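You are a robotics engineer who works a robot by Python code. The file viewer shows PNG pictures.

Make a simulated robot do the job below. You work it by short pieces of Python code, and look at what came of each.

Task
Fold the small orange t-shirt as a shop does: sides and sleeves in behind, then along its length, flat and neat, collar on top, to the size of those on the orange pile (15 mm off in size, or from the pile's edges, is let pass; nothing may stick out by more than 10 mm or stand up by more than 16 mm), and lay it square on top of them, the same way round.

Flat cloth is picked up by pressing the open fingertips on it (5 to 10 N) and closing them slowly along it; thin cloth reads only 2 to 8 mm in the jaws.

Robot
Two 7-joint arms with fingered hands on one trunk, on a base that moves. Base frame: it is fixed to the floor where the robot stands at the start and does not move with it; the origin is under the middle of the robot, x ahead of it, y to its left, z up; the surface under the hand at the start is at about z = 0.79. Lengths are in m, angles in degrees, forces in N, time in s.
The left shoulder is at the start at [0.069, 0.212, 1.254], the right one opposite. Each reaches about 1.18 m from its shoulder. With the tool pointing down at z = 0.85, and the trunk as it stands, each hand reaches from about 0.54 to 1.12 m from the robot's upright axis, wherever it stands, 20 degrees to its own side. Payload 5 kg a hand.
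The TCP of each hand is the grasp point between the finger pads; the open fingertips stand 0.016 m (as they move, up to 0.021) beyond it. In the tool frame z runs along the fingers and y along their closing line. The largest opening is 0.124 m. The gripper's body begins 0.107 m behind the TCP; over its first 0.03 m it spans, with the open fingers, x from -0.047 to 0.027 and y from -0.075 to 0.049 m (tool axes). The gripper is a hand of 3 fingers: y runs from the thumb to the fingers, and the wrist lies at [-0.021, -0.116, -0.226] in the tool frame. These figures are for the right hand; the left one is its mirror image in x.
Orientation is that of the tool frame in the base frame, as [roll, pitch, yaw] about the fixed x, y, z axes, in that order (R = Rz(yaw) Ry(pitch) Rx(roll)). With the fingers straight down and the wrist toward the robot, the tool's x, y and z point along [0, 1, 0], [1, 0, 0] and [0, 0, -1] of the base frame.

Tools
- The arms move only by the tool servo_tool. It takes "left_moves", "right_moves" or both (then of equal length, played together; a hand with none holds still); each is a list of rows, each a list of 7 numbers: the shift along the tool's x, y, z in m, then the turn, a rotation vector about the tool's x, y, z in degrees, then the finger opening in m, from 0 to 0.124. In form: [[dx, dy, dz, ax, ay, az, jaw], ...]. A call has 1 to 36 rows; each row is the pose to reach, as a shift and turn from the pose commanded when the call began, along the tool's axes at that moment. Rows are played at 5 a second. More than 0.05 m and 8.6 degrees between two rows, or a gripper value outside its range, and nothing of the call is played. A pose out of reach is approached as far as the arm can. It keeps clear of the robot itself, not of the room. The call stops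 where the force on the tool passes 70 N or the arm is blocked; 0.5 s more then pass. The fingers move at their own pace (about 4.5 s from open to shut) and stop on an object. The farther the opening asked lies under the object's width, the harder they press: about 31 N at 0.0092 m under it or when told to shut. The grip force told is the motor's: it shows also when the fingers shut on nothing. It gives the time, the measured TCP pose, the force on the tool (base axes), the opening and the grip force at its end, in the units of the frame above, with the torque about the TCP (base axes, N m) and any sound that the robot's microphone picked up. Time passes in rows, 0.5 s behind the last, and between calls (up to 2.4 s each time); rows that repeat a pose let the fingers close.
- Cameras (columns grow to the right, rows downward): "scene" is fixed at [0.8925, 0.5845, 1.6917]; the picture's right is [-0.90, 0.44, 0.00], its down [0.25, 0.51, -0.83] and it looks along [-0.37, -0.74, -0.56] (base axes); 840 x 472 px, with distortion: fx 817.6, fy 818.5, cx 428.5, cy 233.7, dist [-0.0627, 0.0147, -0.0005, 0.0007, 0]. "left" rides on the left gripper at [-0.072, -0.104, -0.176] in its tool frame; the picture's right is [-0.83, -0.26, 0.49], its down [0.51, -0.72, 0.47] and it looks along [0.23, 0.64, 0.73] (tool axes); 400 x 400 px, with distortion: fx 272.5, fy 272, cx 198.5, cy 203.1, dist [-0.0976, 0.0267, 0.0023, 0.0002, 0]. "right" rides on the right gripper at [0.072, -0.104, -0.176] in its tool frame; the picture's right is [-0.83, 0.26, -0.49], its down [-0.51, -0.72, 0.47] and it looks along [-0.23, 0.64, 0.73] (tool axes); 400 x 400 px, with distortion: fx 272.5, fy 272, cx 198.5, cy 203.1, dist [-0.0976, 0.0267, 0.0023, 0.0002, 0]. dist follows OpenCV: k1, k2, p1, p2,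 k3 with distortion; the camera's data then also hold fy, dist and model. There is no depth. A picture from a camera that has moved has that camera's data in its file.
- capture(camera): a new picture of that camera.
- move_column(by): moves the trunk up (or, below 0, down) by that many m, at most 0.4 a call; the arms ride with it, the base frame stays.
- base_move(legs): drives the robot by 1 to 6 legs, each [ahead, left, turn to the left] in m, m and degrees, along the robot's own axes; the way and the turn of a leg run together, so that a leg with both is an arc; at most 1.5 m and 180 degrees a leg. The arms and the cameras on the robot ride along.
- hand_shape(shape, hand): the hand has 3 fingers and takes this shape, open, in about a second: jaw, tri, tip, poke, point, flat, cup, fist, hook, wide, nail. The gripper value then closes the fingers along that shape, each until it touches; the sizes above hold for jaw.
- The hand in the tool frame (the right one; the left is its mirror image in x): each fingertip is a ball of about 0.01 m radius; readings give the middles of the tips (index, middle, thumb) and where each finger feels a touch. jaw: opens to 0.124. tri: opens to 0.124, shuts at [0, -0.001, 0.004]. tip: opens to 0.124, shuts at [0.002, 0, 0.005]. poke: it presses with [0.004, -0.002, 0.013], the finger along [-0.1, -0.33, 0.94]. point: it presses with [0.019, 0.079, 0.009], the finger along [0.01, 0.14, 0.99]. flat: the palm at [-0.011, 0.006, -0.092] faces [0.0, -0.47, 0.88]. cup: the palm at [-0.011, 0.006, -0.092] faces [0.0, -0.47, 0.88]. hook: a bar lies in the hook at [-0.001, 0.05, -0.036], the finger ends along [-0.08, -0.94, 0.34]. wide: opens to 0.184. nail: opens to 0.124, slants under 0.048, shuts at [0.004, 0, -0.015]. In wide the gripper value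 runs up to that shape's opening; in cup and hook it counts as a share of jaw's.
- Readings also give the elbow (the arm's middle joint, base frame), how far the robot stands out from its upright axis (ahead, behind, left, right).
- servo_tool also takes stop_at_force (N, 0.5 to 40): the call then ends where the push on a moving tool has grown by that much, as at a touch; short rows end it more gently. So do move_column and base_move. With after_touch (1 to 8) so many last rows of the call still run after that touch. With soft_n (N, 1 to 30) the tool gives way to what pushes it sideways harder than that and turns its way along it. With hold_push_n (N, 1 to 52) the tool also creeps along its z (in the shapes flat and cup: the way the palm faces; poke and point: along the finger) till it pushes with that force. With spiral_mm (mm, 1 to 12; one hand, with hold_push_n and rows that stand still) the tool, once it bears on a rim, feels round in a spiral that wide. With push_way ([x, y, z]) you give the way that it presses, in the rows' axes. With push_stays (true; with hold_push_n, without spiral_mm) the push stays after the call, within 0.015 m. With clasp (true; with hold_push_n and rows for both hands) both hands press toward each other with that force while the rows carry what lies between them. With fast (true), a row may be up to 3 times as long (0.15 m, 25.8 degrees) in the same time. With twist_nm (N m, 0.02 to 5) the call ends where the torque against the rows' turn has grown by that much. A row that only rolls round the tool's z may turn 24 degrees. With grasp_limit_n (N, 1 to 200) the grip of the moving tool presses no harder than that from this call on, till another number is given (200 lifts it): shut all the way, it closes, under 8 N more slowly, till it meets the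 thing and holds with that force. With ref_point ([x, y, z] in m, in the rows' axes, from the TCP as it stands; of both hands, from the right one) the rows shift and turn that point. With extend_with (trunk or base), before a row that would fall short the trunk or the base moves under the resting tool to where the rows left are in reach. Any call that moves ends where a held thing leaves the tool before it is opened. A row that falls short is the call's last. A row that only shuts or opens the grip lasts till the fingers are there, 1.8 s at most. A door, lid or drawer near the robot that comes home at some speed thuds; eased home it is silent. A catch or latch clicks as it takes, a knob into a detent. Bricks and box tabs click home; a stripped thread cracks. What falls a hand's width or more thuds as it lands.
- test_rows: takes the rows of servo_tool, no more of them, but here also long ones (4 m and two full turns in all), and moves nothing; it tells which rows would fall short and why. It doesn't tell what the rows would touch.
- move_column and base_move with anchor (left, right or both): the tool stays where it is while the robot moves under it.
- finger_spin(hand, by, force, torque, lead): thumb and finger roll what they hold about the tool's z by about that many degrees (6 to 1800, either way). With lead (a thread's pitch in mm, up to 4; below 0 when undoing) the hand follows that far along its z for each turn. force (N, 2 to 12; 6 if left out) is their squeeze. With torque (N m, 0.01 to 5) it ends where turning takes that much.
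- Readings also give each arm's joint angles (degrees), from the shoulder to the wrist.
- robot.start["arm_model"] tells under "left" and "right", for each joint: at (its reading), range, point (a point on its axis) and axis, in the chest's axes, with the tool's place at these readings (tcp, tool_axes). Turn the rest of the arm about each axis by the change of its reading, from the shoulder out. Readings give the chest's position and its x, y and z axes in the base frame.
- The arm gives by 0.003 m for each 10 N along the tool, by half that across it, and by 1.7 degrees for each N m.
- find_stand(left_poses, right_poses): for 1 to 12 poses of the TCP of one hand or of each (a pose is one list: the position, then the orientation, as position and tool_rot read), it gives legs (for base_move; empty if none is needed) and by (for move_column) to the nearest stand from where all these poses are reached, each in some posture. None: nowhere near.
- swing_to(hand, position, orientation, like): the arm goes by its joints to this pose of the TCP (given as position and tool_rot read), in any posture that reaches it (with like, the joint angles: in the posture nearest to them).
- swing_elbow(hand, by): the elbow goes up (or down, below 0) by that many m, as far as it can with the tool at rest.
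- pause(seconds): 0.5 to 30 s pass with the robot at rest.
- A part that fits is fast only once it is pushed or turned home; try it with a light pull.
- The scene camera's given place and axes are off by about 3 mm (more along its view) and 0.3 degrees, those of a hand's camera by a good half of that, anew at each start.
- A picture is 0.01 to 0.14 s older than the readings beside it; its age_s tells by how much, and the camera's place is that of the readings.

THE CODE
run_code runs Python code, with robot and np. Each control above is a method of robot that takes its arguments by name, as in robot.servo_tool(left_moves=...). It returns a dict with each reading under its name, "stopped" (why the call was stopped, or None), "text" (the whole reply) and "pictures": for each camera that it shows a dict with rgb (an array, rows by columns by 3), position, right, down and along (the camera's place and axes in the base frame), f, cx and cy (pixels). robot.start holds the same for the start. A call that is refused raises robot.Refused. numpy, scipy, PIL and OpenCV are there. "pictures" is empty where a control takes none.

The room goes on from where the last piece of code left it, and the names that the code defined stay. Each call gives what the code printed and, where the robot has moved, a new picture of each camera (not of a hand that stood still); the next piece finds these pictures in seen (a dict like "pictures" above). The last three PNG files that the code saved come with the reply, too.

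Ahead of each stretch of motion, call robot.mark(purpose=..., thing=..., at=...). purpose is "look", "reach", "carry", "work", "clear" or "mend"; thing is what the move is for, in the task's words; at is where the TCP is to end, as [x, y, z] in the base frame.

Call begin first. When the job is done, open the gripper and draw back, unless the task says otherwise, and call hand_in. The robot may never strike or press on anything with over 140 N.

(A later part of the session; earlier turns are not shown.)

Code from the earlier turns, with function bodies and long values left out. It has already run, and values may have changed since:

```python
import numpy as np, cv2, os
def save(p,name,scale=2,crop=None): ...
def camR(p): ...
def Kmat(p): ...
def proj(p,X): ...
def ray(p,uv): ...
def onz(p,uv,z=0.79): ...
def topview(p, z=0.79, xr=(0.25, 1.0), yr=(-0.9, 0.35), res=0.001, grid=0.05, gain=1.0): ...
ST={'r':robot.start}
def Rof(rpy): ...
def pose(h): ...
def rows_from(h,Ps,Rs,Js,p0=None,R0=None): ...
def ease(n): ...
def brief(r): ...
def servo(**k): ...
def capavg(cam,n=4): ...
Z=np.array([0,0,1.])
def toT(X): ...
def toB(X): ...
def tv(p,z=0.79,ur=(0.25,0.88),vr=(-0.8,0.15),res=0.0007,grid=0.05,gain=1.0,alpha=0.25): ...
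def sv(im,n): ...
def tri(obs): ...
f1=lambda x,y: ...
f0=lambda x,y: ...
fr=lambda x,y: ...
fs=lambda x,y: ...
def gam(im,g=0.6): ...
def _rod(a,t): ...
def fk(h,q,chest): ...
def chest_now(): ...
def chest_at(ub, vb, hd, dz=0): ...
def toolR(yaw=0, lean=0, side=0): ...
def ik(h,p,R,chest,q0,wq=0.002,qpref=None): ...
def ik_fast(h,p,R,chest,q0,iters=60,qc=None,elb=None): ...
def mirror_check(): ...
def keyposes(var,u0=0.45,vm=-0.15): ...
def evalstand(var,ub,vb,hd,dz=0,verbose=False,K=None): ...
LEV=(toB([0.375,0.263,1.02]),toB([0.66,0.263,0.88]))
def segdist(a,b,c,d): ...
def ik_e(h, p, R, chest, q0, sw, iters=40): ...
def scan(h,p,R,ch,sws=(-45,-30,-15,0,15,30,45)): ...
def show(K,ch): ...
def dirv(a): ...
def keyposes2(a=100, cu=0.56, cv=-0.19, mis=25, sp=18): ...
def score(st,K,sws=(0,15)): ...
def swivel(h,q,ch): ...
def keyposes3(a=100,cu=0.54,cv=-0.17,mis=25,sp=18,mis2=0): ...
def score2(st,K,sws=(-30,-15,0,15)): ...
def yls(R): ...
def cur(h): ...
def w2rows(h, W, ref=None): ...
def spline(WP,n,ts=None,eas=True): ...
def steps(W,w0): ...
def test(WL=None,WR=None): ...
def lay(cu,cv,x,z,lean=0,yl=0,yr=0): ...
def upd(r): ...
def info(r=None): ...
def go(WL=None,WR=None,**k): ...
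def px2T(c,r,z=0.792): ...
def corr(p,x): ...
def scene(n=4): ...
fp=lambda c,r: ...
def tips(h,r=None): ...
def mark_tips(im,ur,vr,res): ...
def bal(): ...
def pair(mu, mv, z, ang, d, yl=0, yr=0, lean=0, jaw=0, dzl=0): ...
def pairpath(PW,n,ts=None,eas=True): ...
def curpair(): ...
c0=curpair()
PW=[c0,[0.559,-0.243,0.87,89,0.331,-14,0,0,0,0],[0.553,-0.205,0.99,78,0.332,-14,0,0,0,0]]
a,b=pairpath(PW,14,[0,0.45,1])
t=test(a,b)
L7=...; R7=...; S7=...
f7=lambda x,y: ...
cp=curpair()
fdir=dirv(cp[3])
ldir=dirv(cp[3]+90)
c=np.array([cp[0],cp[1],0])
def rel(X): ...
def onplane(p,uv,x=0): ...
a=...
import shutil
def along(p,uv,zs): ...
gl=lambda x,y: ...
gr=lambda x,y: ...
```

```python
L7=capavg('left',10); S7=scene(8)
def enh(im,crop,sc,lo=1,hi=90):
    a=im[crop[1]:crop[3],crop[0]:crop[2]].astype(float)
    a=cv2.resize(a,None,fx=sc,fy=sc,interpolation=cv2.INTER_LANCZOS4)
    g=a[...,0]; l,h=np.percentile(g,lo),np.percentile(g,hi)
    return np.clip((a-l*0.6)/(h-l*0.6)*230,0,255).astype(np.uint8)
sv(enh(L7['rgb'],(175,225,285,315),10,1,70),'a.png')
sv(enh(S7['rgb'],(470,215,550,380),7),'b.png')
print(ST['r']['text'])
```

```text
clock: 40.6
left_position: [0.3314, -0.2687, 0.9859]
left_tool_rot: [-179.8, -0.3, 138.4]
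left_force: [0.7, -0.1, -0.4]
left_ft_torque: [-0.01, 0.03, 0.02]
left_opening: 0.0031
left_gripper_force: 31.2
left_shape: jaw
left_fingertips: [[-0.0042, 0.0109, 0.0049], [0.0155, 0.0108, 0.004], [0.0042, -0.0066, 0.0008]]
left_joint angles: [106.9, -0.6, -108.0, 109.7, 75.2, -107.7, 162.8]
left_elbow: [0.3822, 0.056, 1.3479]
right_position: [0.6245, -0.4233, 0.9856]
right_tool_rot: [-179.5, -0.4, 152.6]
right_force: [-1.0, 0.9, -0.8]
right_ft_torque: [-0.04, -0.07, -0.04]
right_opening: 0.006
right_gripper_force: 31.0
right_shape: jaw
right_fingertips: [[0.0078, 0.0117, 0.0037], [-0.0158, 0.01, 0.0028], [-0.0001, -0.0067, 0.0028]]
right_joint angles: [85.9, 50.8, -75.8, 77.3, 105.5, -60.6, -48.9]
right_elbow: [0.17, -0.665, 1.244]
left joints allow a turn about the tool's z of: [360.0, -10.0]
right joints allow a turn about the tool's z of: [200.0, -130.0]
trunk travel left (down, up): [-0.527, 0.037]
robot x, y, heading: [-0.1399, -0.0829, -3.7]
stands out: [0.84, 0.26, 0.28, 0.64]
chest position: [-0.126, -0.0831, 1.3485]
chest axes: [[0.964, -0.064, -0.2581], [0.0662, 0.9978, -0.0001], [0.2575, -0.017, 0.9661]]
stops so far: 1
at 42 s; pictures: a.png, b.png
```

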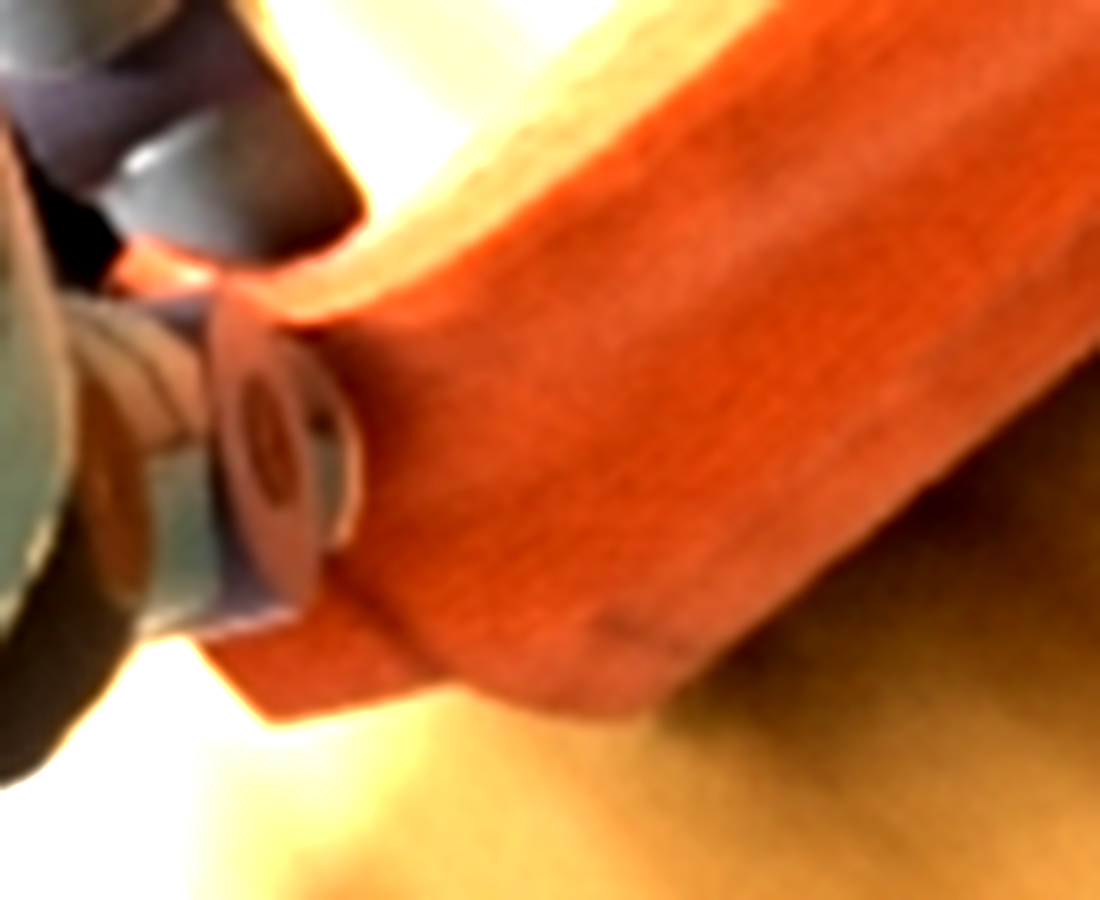

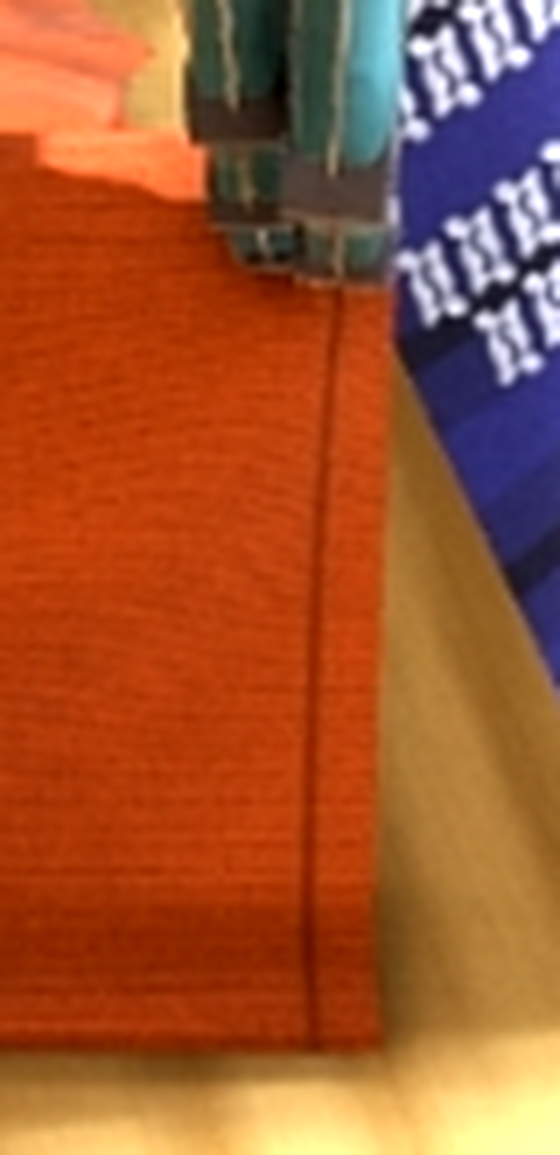

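```python
c0=curpair()
PW=[c0,[0.535,-0.175,1.085,52,0.331,-13,0,0,0,0],[0.50,-0.16,1.135,0,0.331,-12,0,0,0,0]]
a,b=pairpath(PW,24,[0,0.45,1])
print(steps(a,cur('left')),steps(b,cur('right')))
t=test(a,b)
def views(n):
    S=scene(); L=capavg('left'); R=capavg('right'); V_[n]=dict(S=S,L=L,R=R,st=dict(ST['r']))
    sv(np.hstack([cv2.resize(gam(p['rgb'],0.8),None,fx=2,fy=2,interpolation=cv2.INTER_CUBIC) for p in (L,R)]),'h.png')
    return S,L,R
V_={}
if 'every row' in t:
    robot.mark(purpose='work',thing='small orange t-shirt',at=toB(b[-1][:3]).tolist())
    go(a,b)
    S8,L8,R8=views(8)
    save(S8,'a.png',3,(260,30,620,472))
```

```text
(np.float64(0.0147), np.float64(4.5)) (np.float64(0.0161), np.float64(4.6))
every row is in reach
left fingertips at the last pose, as now bent (base frame): [[0.491, -0.138, 1.13], [0.5, -0.121, 1.131], [0.479, -0.122, 1.134]]
right fingertips at the last pose, as now bent (base frame): [[0.408, -0.444, 1.13], [0.4, -0.467, 1.131], [0.387, -0.447, 1.132]]
clock: 47.3
left_force: [-0.2, -1.3, 0.0]
left_ft_torque: [0.03, 0.04, 0.02]
left_opening: 0.0026
left_gripper_force: 31.2
left_fingertips: [[-0.0036, 0.0114, 0.0046], [0.0157, 0.0098, 0.0028], [0.0035, -0.0066, 0.0023]]
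left_joint angles: [122.9, 38.0, -108.4, 121.1, 62.9, -59.4, 70.0]
right_force: [0.6, 1.0, 0.0]
right_ft_torque: [0.05, 0.07, 0.04]
right_opening: 0.0057
right_gripper_force: 31.1
right_fingertips: [[0.0077, 0.0104, 0.004], [-0.0158, 0.01, 0.0028], [-0.0019, -0.0076, 0.0016]]
right_joint angles: [94.4, 78.4, -76.3, 134.9, 55.9, -79.8, 69.8]
stops so far: 1
left pose [0.5008, 0.0058, 1.1346, -11.9, -0.2, 0.0, 0.0026] elbow [0.197 0.437 1.455] swivel 16
right pose [0.5008, -0.3259, 1.1333, 0.2, -0.5, -0.0, 0.0057] elbow [ 0.185 -0.743  1.328] swivel -3
at 48 s; pictures: scene, right, left, h.png, a.png
```

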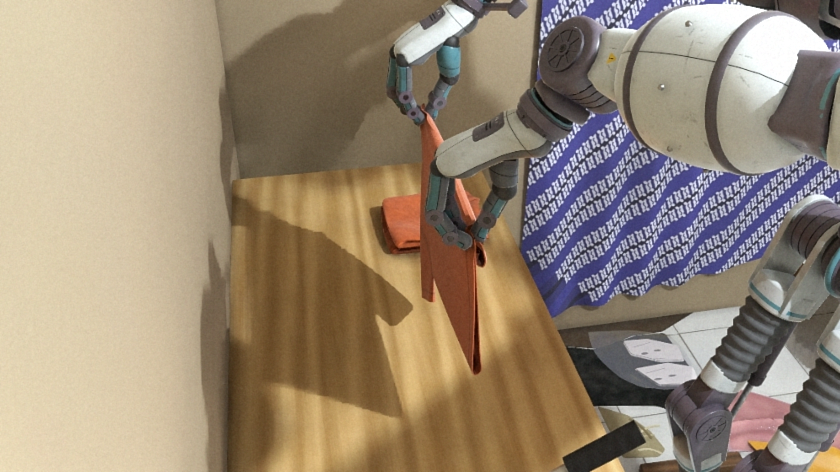

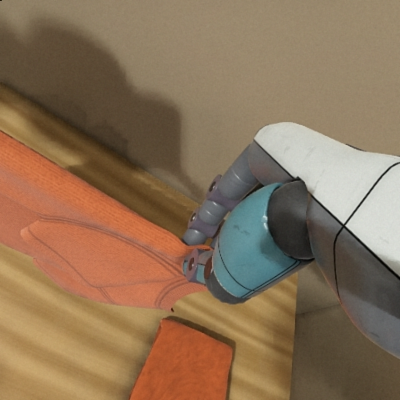

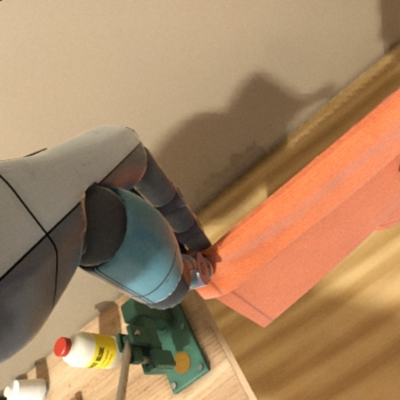

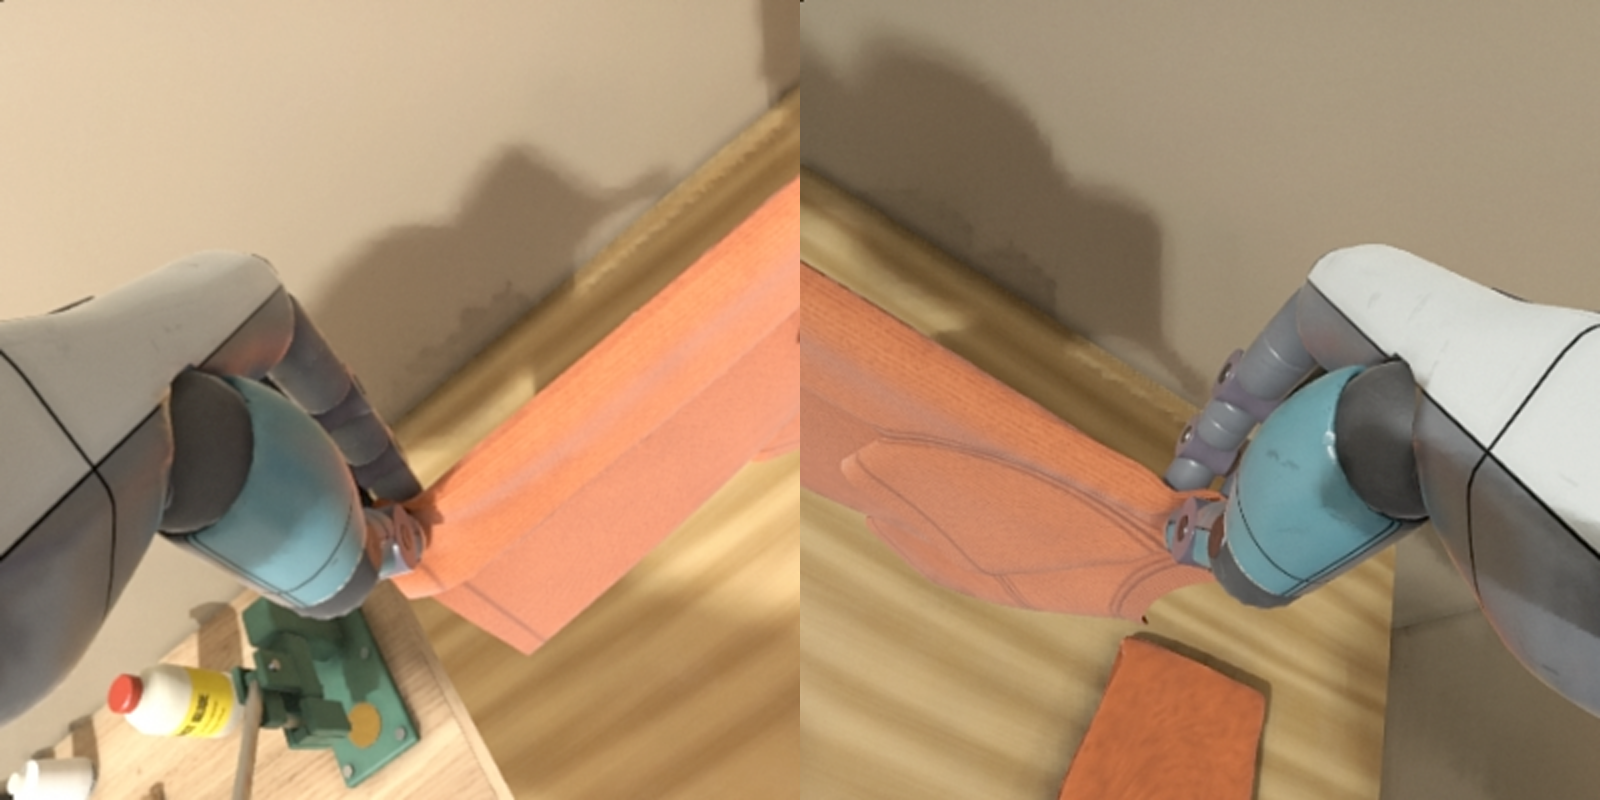

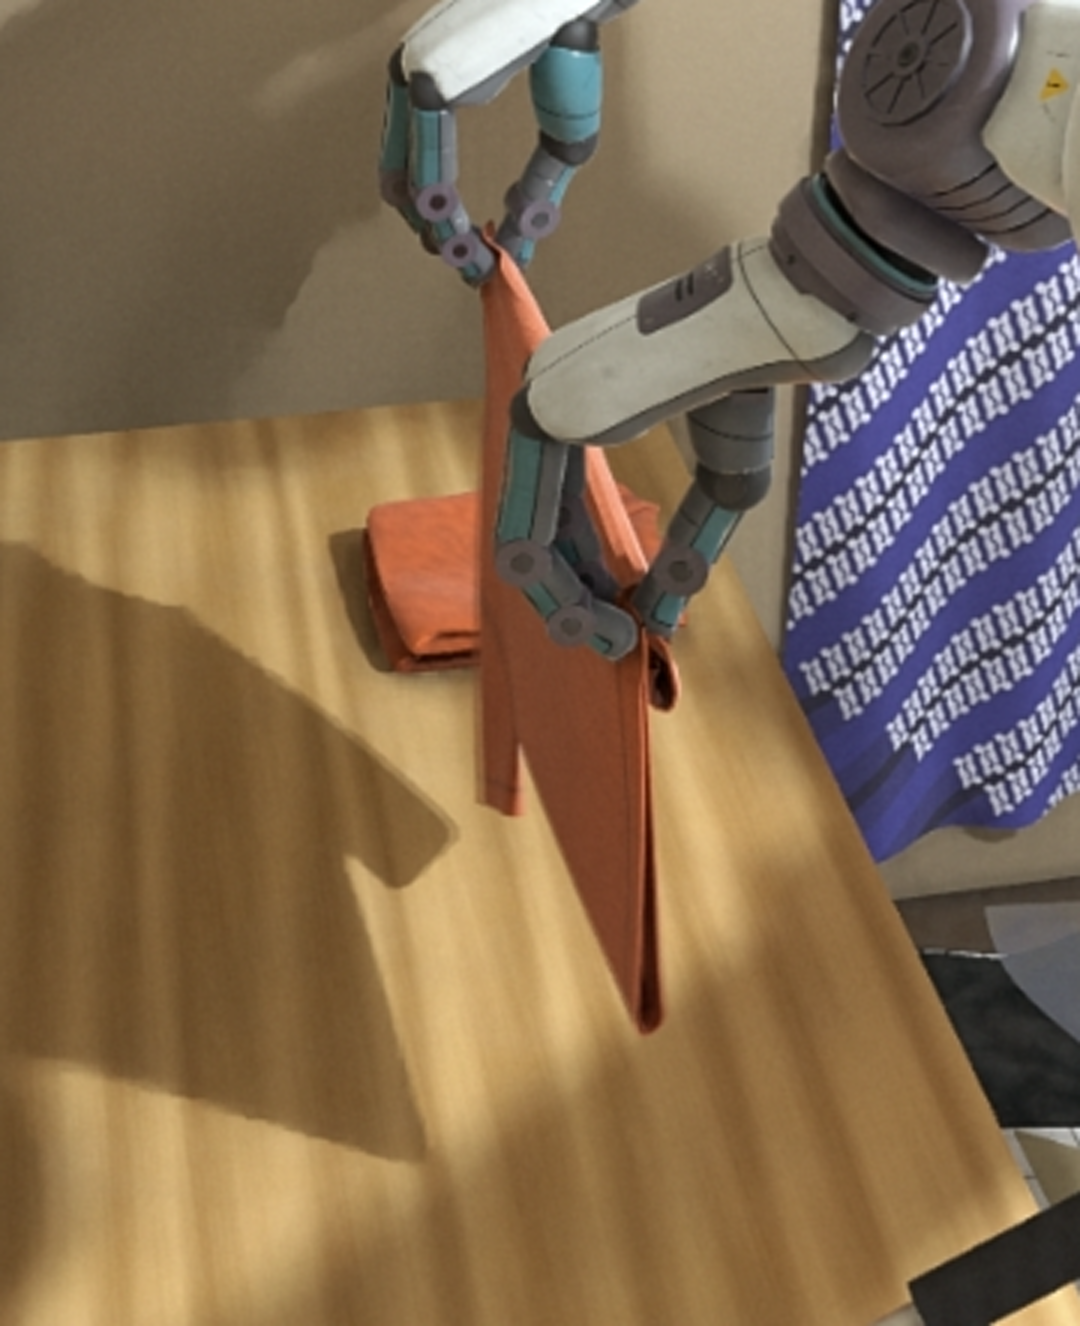

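```python
S8=scene(8)
sv(enh(S8['rgb'],(450,215,510,285),14,1,85),'a.png')
f8=lambda x,y:(260+(x+.5)/3-.5,30+(y+.5)/3-.5)
def onv(p,uv,v):
    d=toT(ray(p,uv)[0]); o=toT(p['position']); return (o+d*(v-o[1])/d[1]).round(4)
def onu(p,uv,u):
    d=toT(ray(p,uv)[0]); o=toT(p['position']); return (o+d*(u-o[0])/d[0]).round(4)
for nm,a in [('main bottom',(650,1032)),('flap bottom',(664,710)),('crest',(628,592))]:
    print(nm,onv(S8,f8(*a),0.025),onv(S8,f8(*a),0.03))
X,e=tri([(S8,f8(655,1031)),(L8,(265,327))]); print('hem corner',toT(X).round(4),e)
print('sleeve corners',onv(S8,f8(518,814),-0.19),onv(S8,f8(478,802),-0.268),'armpit',onv(S8,f8(521,745),-0.205))
X,e=tri([(S8,f8(521,745)),(L8,(376,231))]); print('armpit',toT(X).round(4),e)
X,e=tri([(R8,(33,256)),(L8,(376,231))]); print('armpit',toT(X).round(4),e)
X,e=tri([(R8,(41,219)),(L8,(399,168))]); print('flap armpit',toT(X).round(4),e)
```

```text
main bottom [0.496  0.025  0.9084] [0.4973 0.03   0.9134]
flap bottom [0.4957 0.025  1.0902] [0.4971 0.03   1.0941]
crest [0.5124 0.025  1.1507] [0.5136 0.03   1.1541]
hem corner [0.4927 0.03   0.9123] [1.7103481464996237, 1.778321921679559]
sleeve corners [ 0.5162 -0.19    0.8662] [ 0.5246 -0.268   0.8137] armpit [ 0.5117 -0.205   0.9004]
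armpit [ 0.5078 -0.1759  0.9155] [6.792696853025325, 7.838811621444664]
armpit [ 0.5159 -0.1821  0.8788] [4.997838548680789, 4.839706241839219]
flap armpit [ 0.5001 -0.1951  1.0434] [7.914650480844957, 7.557601095325508]
at 48 s; pictures: a.png
```

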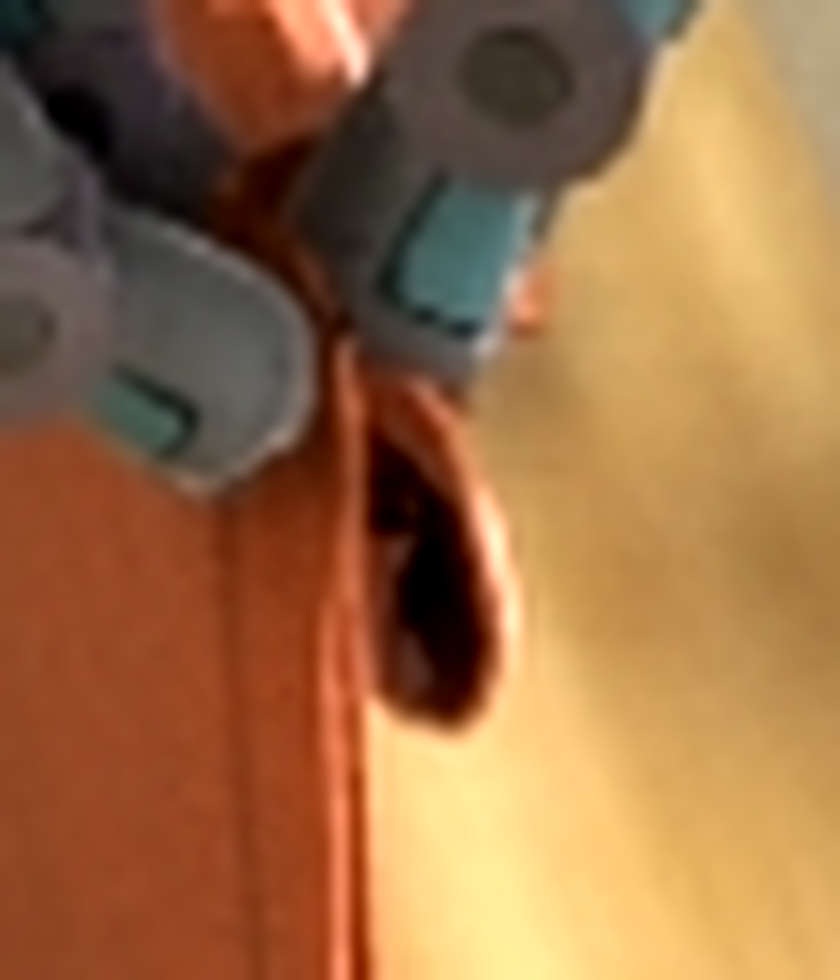

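```python
c0=curpair(); print(c0.round(4))
def PWr(u,z,lean=0,yl=-10,d=0.331,v=-0.16,ang=0): return [u,v,z,ang,d,yl,0,lean,0,0]
PW=[c0,PWr(0.515,1.112),PWr(0.55,1.092),PWr(0.615,1.025),PWr(0.668,0.975)]
a,b=pairpath(PW,24,[0,0.03,0.075,0.165,0.24])
print(steps(a,cur('left')),steps(b,cur('right')))
t=test(a,b)
if 'every row' in t:
    robot.mark(purpose='work',thing='small orange t-shirt',at=toB(b[-1][:3]).tolist())
    go(a,b)
    S9,L9,R9=views(9)
    save(S9,'a.png',3,(220,130,580,472))
    kw=dict(z=0.793,ur=(0.35,0.86),vr=(-0.45,0.12),res=0.0008,grid=0.05,alpha=0.15)
    sv(np.hstack([tv(L9,**kw),tv(R9,**kw),tv(S9,**kw)]),'b.png')
```

```text
[ 5.0080e-01 -1.6010e-01  1.1333e+00  1.0000e-03  3.3170e-01 -1.1901e+01
  1.9900e-01 -3.5000e-01  0.0000e+00  1.3000e-03]
(np.float64(0.0135), np.float64(0.6)) (np.float64(0.0135), np.float64(0.2))
every row is in reach
left fingertips at the last pose, as now bent (base frame): [[0.653, -0.184, 0.97], [0.66, -0.165, 0.972], [0.639, -0.169, 0.973]]
right fingertips at the last pose, as now bent (base frame): [[0.568, -0.488, 0.971], [0.56, -0.511, 0.972], [0.548, -0.492, 0.974]]
clock: 53.3
left_force: [-0.1, -0.8, -0.1]
left_ft_torque: [-0.01, 0.03, 0.0]
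left_opening: 0.0026
left_gripper_force: 31.4
left_fingertips: [[-0.0036, 0.0114, 0.0046], [0.0157, 0.0098, 0.0028], [0.0035, -0.0066, 0.0023]]
left_joint angles: [108.4, 24.7, -112.5, 90.9, 58.1, -45.6, 62.9]
right_force: [0.4, 0.7, 0.0]
right_ft_torque: [0.05, 0.03, 0.03]
right_opening: 0.0057
right_gripper_force: 31.0
right_fingertips: [[0.0077, 0.0104, 0.004], [-0.0158, 0.01, 0.0028], [-0.0019, -0.0076, 0.0016]]
right_joint angles: [85.7, 64.7, -83.5, 106.7, 46.0, -62.7, 64.6]
stops so far: 1
left pose [0.6675, 0.0041, 0.9747, -10.1, 0.0, -0.2, 0.0026] elbow [0.281 0.355 1.357] swivel 18
right pose [0.6677, -0.3254, 0.9741, -0.1, 0.4, 0.0, 0.0057] elbow [ 0.269 -0.68   1.27 ] swivel 1
at 54 s; pictures: scene, right, left, h.png, a.png
```

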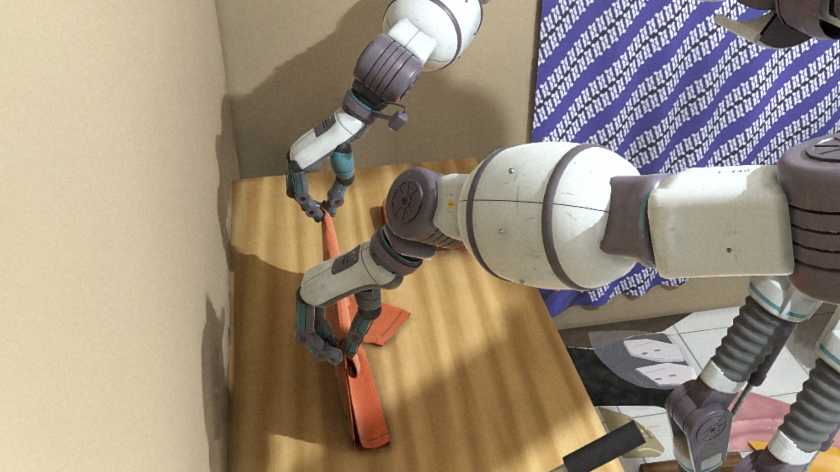

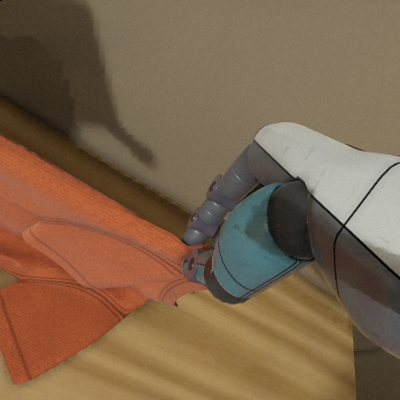

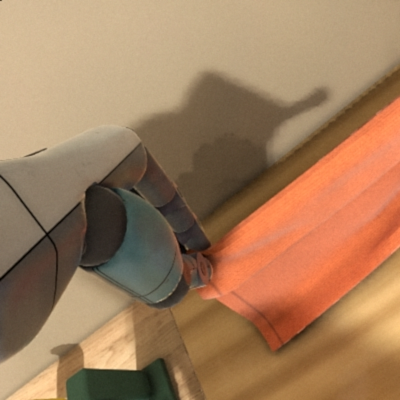

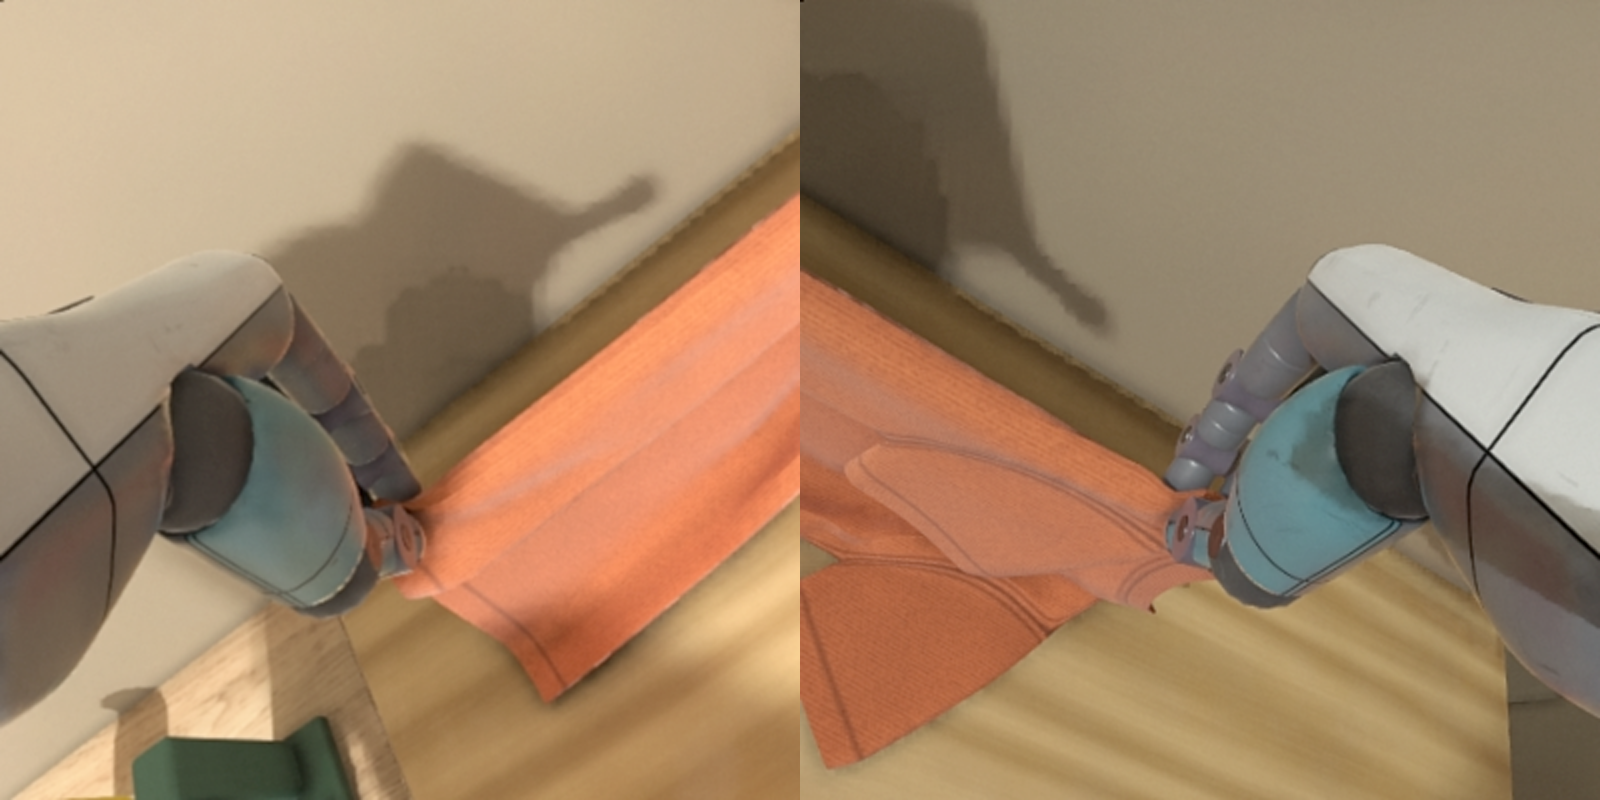

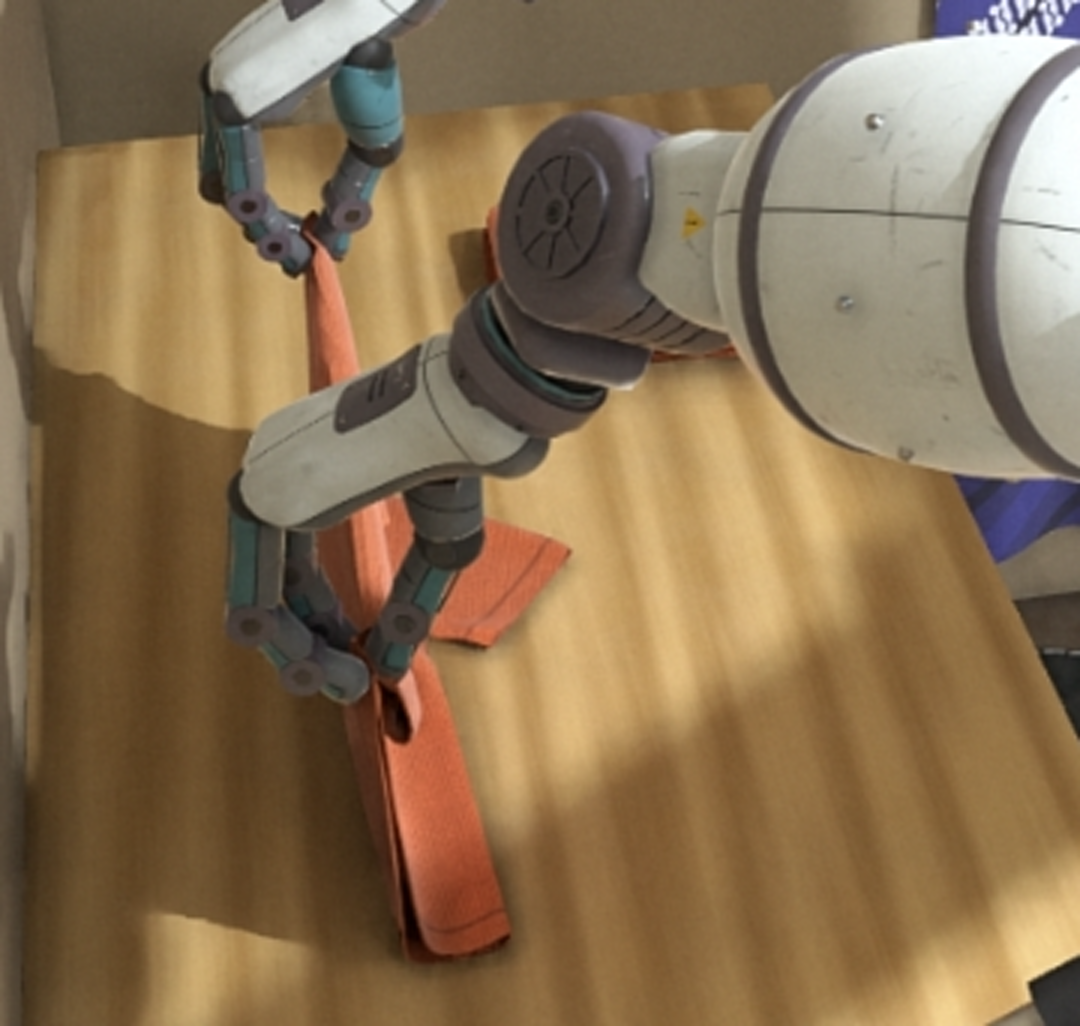

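```python
kw=dict(z=0.794,ur=(0.45,0.76),vr=(-0.42,0.08),res=0.0005,grid=0.02,alpha=0.15)
sv(np.vstack([tv(L9,**kw),tv(R9,**kw)]),'b.png'); sv(tv(S9,**kw),'c.png')
f9=lambda x,y:(220+(x+.5)/3-.5,130+(y+.5)/3-.5)
for nm,a in [('seam hem',(510,938)),('curve',(412,958)),('armpit',(427,645)),('tip',(571,551))]: print(nm,toT(onz(S9,f9(*a),0.795)[0]).round(4))
sv(enh(S9['rgb'],(325,340,405,460),8,1,85),'a.png')
```

```text
seam hem [0.6184 0.024  0.795 ]
curve [0.6654 0.0277 0.795 ]
armpit [ 0.6329 -0.1871  0.795 ]
tip [ 0.5434 -0.2503  0.795 ]
at 54 s; pictures: b.png, c.png, a.png
```

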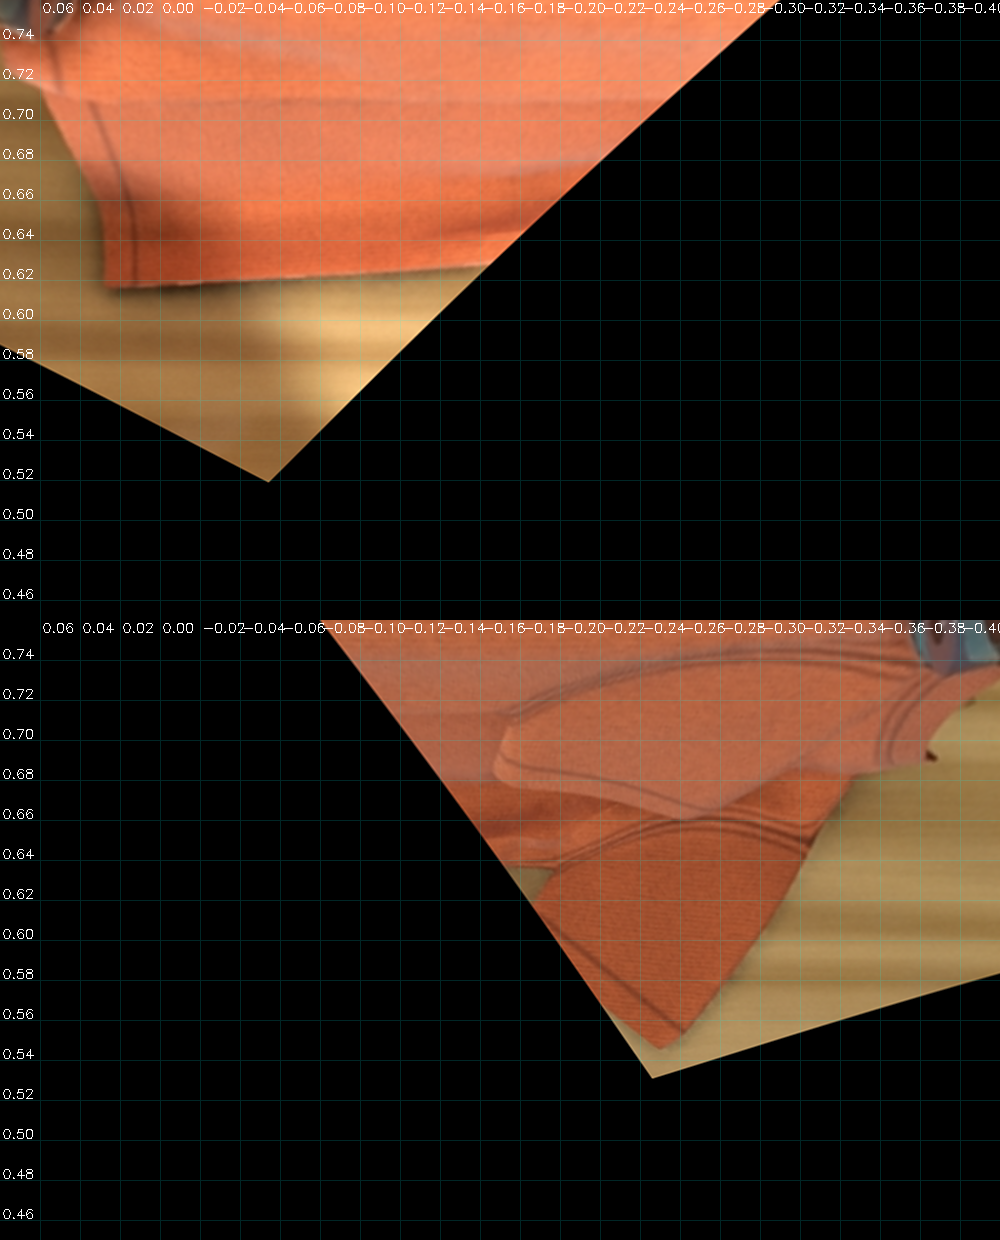

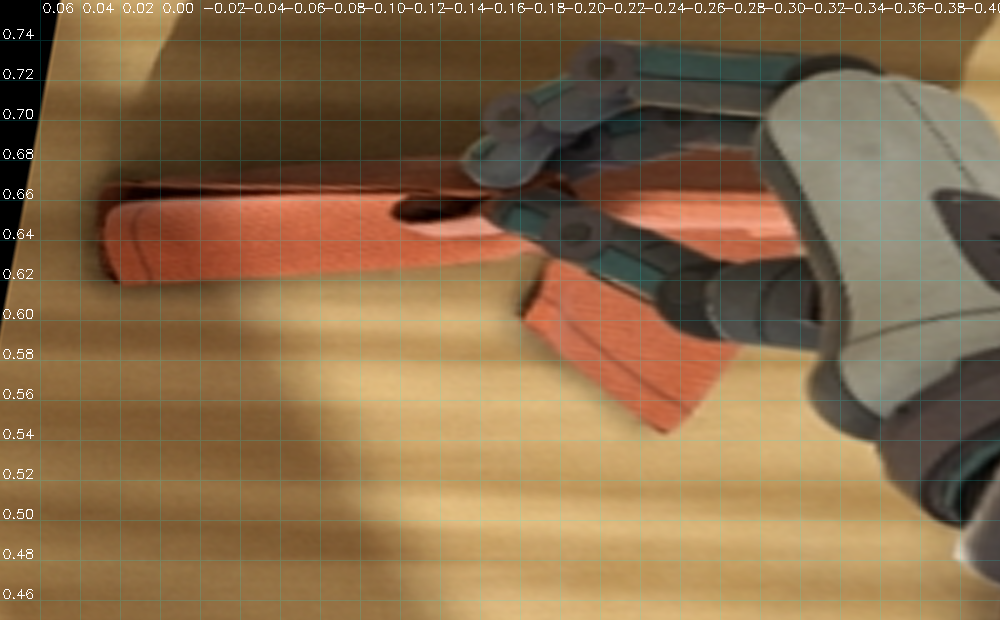

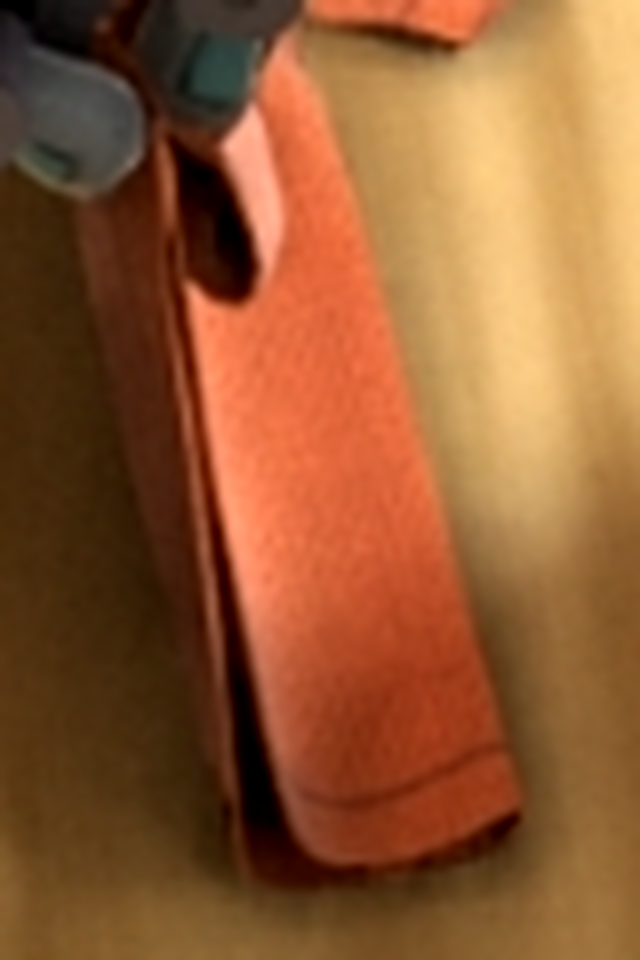

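```python
c0=curpair()
A=4.5
PW=[c0,PWr(0.686,0.953,0,-9,0.331,-0.156,A),PWr(0.674,0.938,-2,-9,0.331,-0.157,A),PWr(0.634,0.897,-15,-8,0.331,-0.160,A),PWr(0.596,0.852,-30,-7,0.331,-0.163,A),PWr(0.566,0.836,-36,-6,0.331,-0.165,A),PWr(0.548,0.826,-38,-6,0.331,-0.166,A)]
a,b=pairpath(PW,32,[0,0.04,0.065,0.125,0.19,0.23,0.255])
print(steps(a,cur('left')),steps(b,cur('right')))
t=test(a,b)
ch=chest_now()
for sw in [15,0,-15]:
    q,err,mg,pts=ik_e('left',toB(a[-1][:3]),toolR(*a[-1][3:6]),ch,ST['r']['left_joint angles'],sw); print(sw,q.round(0),toT(pts[3]).round(2),toT(pts[5]).round(2),segdist(pts[3],pts[5],toB([0.376,0.265,1.037]),LEV[1]))
    q,err,mg,pts=ik_e('right',toB(b[-1][:3]),toolR(*b[-1][3:6]),ch,ST['r']['right_joint angles'],sw); print(sw,q.round(0),toT(pts[3]).round(2),toT(pts[5]).round(2))
for i in [16,20,24,28]:
    q,err,mg,pts=ik_e('left',toB(a[i][:3]),toolR(*a[i][3:6]),ch,ST['r']['left_joint angles'],10); print(i,segdist(pts[3],pts[5],toB([0.376,0.265,1.037]),LEV[1]))
```

```text
(np.float64(0.0098), np.float64(2.5)) (np.float64(0.0098), np.float64(2.5))
every row is in reach
left fingertips at the last pose, as now bent (base frame): [[0.526, -0.152, 0.83], [0.529, -0.132, 0.83], [0.512, -0.14, 0.82]]
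right fingertips at the last pose, as now bent (base frame): [[0.464, -0.464, 0.83], [0.458, -0.487, 0.83], [0.446, -0.469, 0.821]]
15 [  86.   29. -123.  108.  -26.  -75.  120.] [0.23 0.38 1.18] [0.31 0.03 0.93] 0.12543898573315732
15 [ 55.  68. -90. 115. -39. -62. 117.] [ 0.19 -0.71  1.18] [ 0.33 -0.37  0.93]
0 [  74.   34. -107.  108.  -30.  -69.  108.] [0.17 0.4  1.12] [0.31 0.03 0.93] 0.14872838421773404
0 [ 27.  64. -55. 115. -40. -54. 106.] [ 0.12 -0.71  1.12] [ 0.33 -0.37  0.93]
-15 [ 59.  36. -90. 108. -34. -62.  96.] [0.11 0.4  1.05] [0.31 0.03 0.93] 0.18204881779688728
-15 [ 10.  55. -32. 115. -39. -46.  92.] [ 0.05 -0.69  1.05] [ 0.33 -0.37  0.93]
16 0.1330323398517137
20 0.1102372764481261
24 0.11556819757139926
28 0.125182107071197
at 54 s; pictures: scene
```

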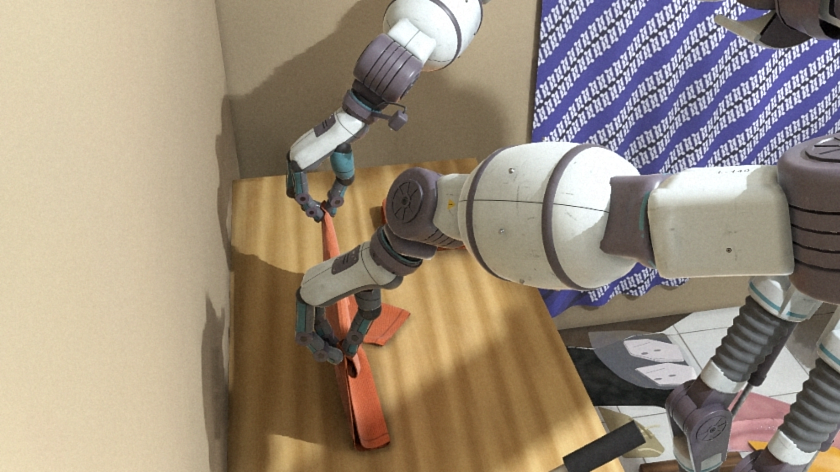

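```python
LE=toB([0.372,0.265,1.039]); LP=LE+(toB([0.66,0.263,0.88])-LE)*np.linspace(0,1,30)[:,None]
def levclear(pts):
    w,e,s=pts[5],pts[3],pts[1]; L=np.linalg.norm(e-w); ss=np.linspace(0,L,45)
    rad=np.interp(ss,[0,0.05,0.09,0.14,0.19,0.23,0.27,0.38,L],[0.055,0.06,0.074,0.078,0.074,0.06,0.055,0.06,0.075])
    P=w+(e-w)/L*ss[:,None]
    d1=(np.linalg.norm(P[:,None]-LP[None],axis=2)-rad[:,None]).min()-0.013
    P=e+(s-e)*np.linspace(0,1,20)[:,None]
    return min(d1,np.linalg.norm(P[:,None]-LP[None],axis=2).min()-0.083)
def pathclear(a,sw):
    q=ST['r']['left_joint angles']; out=[]; mm=1e9
    for w in a[3::4]:
        q,err,mg,pts=ik_e('left',toB(w[:3]),toolR(*w[3:6]),chest_now(),q,sw); out.append(levclear(pts)); mm=min(mm,mg.min())
    return (np.array(out)*1000).round().astype(int).tolist(),round(mm)
for lean,yl in [(-38,-6),(-38,8),(-25,-6),(-25,8),(-45,5)]:
    PW=[c0,PWr(0.686,0.953,0,-9,0.331,-0.156,A),PWr(0.674,0.938,-2,-9,0.331,-0.157,A),PWr(0.634,0.897,lean*0.4,(yl-9)/2,0.331,-0.160,A),PWr(0.596,0.852,lean*0.8,yl,0.331,-0.163,A),PWr(0.566,0.836,lean*0.95,yl,0.331,-0.165,A),PWr(0.548,0.826,lean,yl,0.331,-0.166,A)]
    a,b=pairpath(PW,32,[0,0.04,0.065,0.125,0.19,0.23,0.255])
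    print(lean,yl)
    for sw in [-25,-10,5,18,32]: print('   ',sw,pathclear(a,sw))
```

```text
-38 -6
    -25 ([52, 42, 28, 18, 39, 72, 98, 114], 36)
    -10 ([96, 84, 54, 21, 20, 44, 67, 82], 36)
    5 ([133, 119, 84, 44, 21, 27, 43, 54], 34)
    18 ([162, 148, 114, 70, 38, 29, 35, 43], 21)
    32 ([190, 176, 142, 98, 64, 47, 45, 48], 8)
-38 8
    -25 ([52, 42, 29, 30, 59, 89, 112, 125], 37)
    -10 ([96, 84, 55, 33, 42, 61, 80, 91], 32)
    5 ([133, 119, 86, 55, 47, 48, 54, 59], 27)
    18 ([162, 148, 115, 82, 66, 62, 59, 58], 19)
    32 ([190, 176, 144, 113, 95, 88, 88, 85], 8)
-25 -6
    -25 ([52, 42, 29, 19, 26, 47, 68, 82], 34)
    -10 ([96, 84, 57, 29, 17, 26, 42, 54], 34)
    5 ([133, 119, 88, 54, 29, 24, 30, 37], 34)
    18 ([162, 148, 117, 83, 52, 38, 36, 38], 23)
    32 ([190, 176, 145, 111, 81, 63, 57, 55], 10)
-25 8
    -25 ([52, 42, 30, 29, 46, 67, 84, 95], 35)
    -10 ([96, 84, 58, 39, 38, 47, 60, 69], 35)
    5 ([133, 119, 89, 64, 52, 50, 52, 56], 33)
    18 ([162, 148, 119, 93, 76, 68, 67, 67], 22)
    32 ([190, 176, 147, 123, 107, 96, 92, 91], 10)
-45 5
    -25 ([52, 42, 28, 29, 63, 99, 124, 140], 39)
    -10 ([96, 84, 53, 28, 42, 69, 92, 106], 34)
    5 ([133, 119, 84, 47, 40, 48, 58, 66], 27)
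    18 ([162, 148, 113, 74, 55, 52, 51, 52], 18)
    32 ([190, 176, 142, 104, 82, 76, 73, 69], 7)
at 54 s; pictures: none, as the robot has not moved
```

```python
lean,yl=-36,7
PW=[c0,PWr(0.686,0.953,0,-7,0.331,-0.156,A),PWr(0.674,0.938,-2,-5,0.331,-0.157,A),PWr(0.634,0.897,lean*0.4,2,0.331,-0.160,A),PWr(0.596,0.852,lean*0.8,yl,0.331,-0.163,A),PWr(0.566,0.836,lean*0.95,yl,0.331,-0.165,A),PWr(0.548,0.826,lean,yl,0.331,-0.166,A)]
a,b=pairpath(PW[:4]+[PWr(0.62,0.881,lean*0.55,4,0.331,-0.161,A)],20,[0,0.04,0.065,0.125,0.148])
print(steps(a,cur('left')),steps(b,cur('right')),pathclear(a,18),pathclear(a,0))
robot.mark(purpose='work',thing='small orange t-shirt',at=toB(pair(*PW[-1])[1][:3]).tolist())
go(a,b)
print('lever clearance',levclear(fk('left',ST['r']['left_joint angles'],chest_now())[2]))
S10,L10,R10=views(10)
save(S10,'a.png',4,(260,220,500,472))
```

```text
(np.float64(0.0089), np.float64(2.3)) (np.float64(0.0089), np.float64(2.0)) ([162, 147, 117, 89, 74], 27) ([123, 107, 77, 52, 43], 40)
clock: 58.4
left_force: [-0.6, -0.6, 0.7]
left_ft_torque: [-0.03, 0.05, -0.04]
left_opening: 0.0
left_gripper_force: 31.8
left_fingertips: [[-0.0119, 0.0047, 0.0039], [0.0154, 0.0115, 0.0061], [0.0065, -0.003, 0.0017]]
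left_joint angles: [94.4, 26.3, -113.8, 103.9, 10.4, -68.9, 106.3]
right_force: [0.2, 0.9, -0.4]
right_ft_torque: [0.04, -0.01, 0.08]
right_opening: 0.0057
right_gripper_force: 31.6
right_fingertips: [[0.0077, 0.0104, 0.004], [-0.0158, 0.01, 0.0028], [0.0003, -0.0078, 0.0009]]
right_joint angles: [68.7, 68.0, -84.7, 113.2, 2.4, -51.1, 90.2]
stops so far: 1
left pose [0.6076, 0.0041, 0.8818, 8.1638, -19.9, 0.1064, 0.0] elbow [0.264 0.364 1.249] swivel 12
right pose [0.6326, -0.3251, 0.8818, 4.7, -19.9, -0.0, 0.0057] elbow [ 0.221 -0.702  1.221] swivel 7
lever clearance 0.06205598518089603
at 59 s; pictures: scene, right, left, h.png, a.png
```

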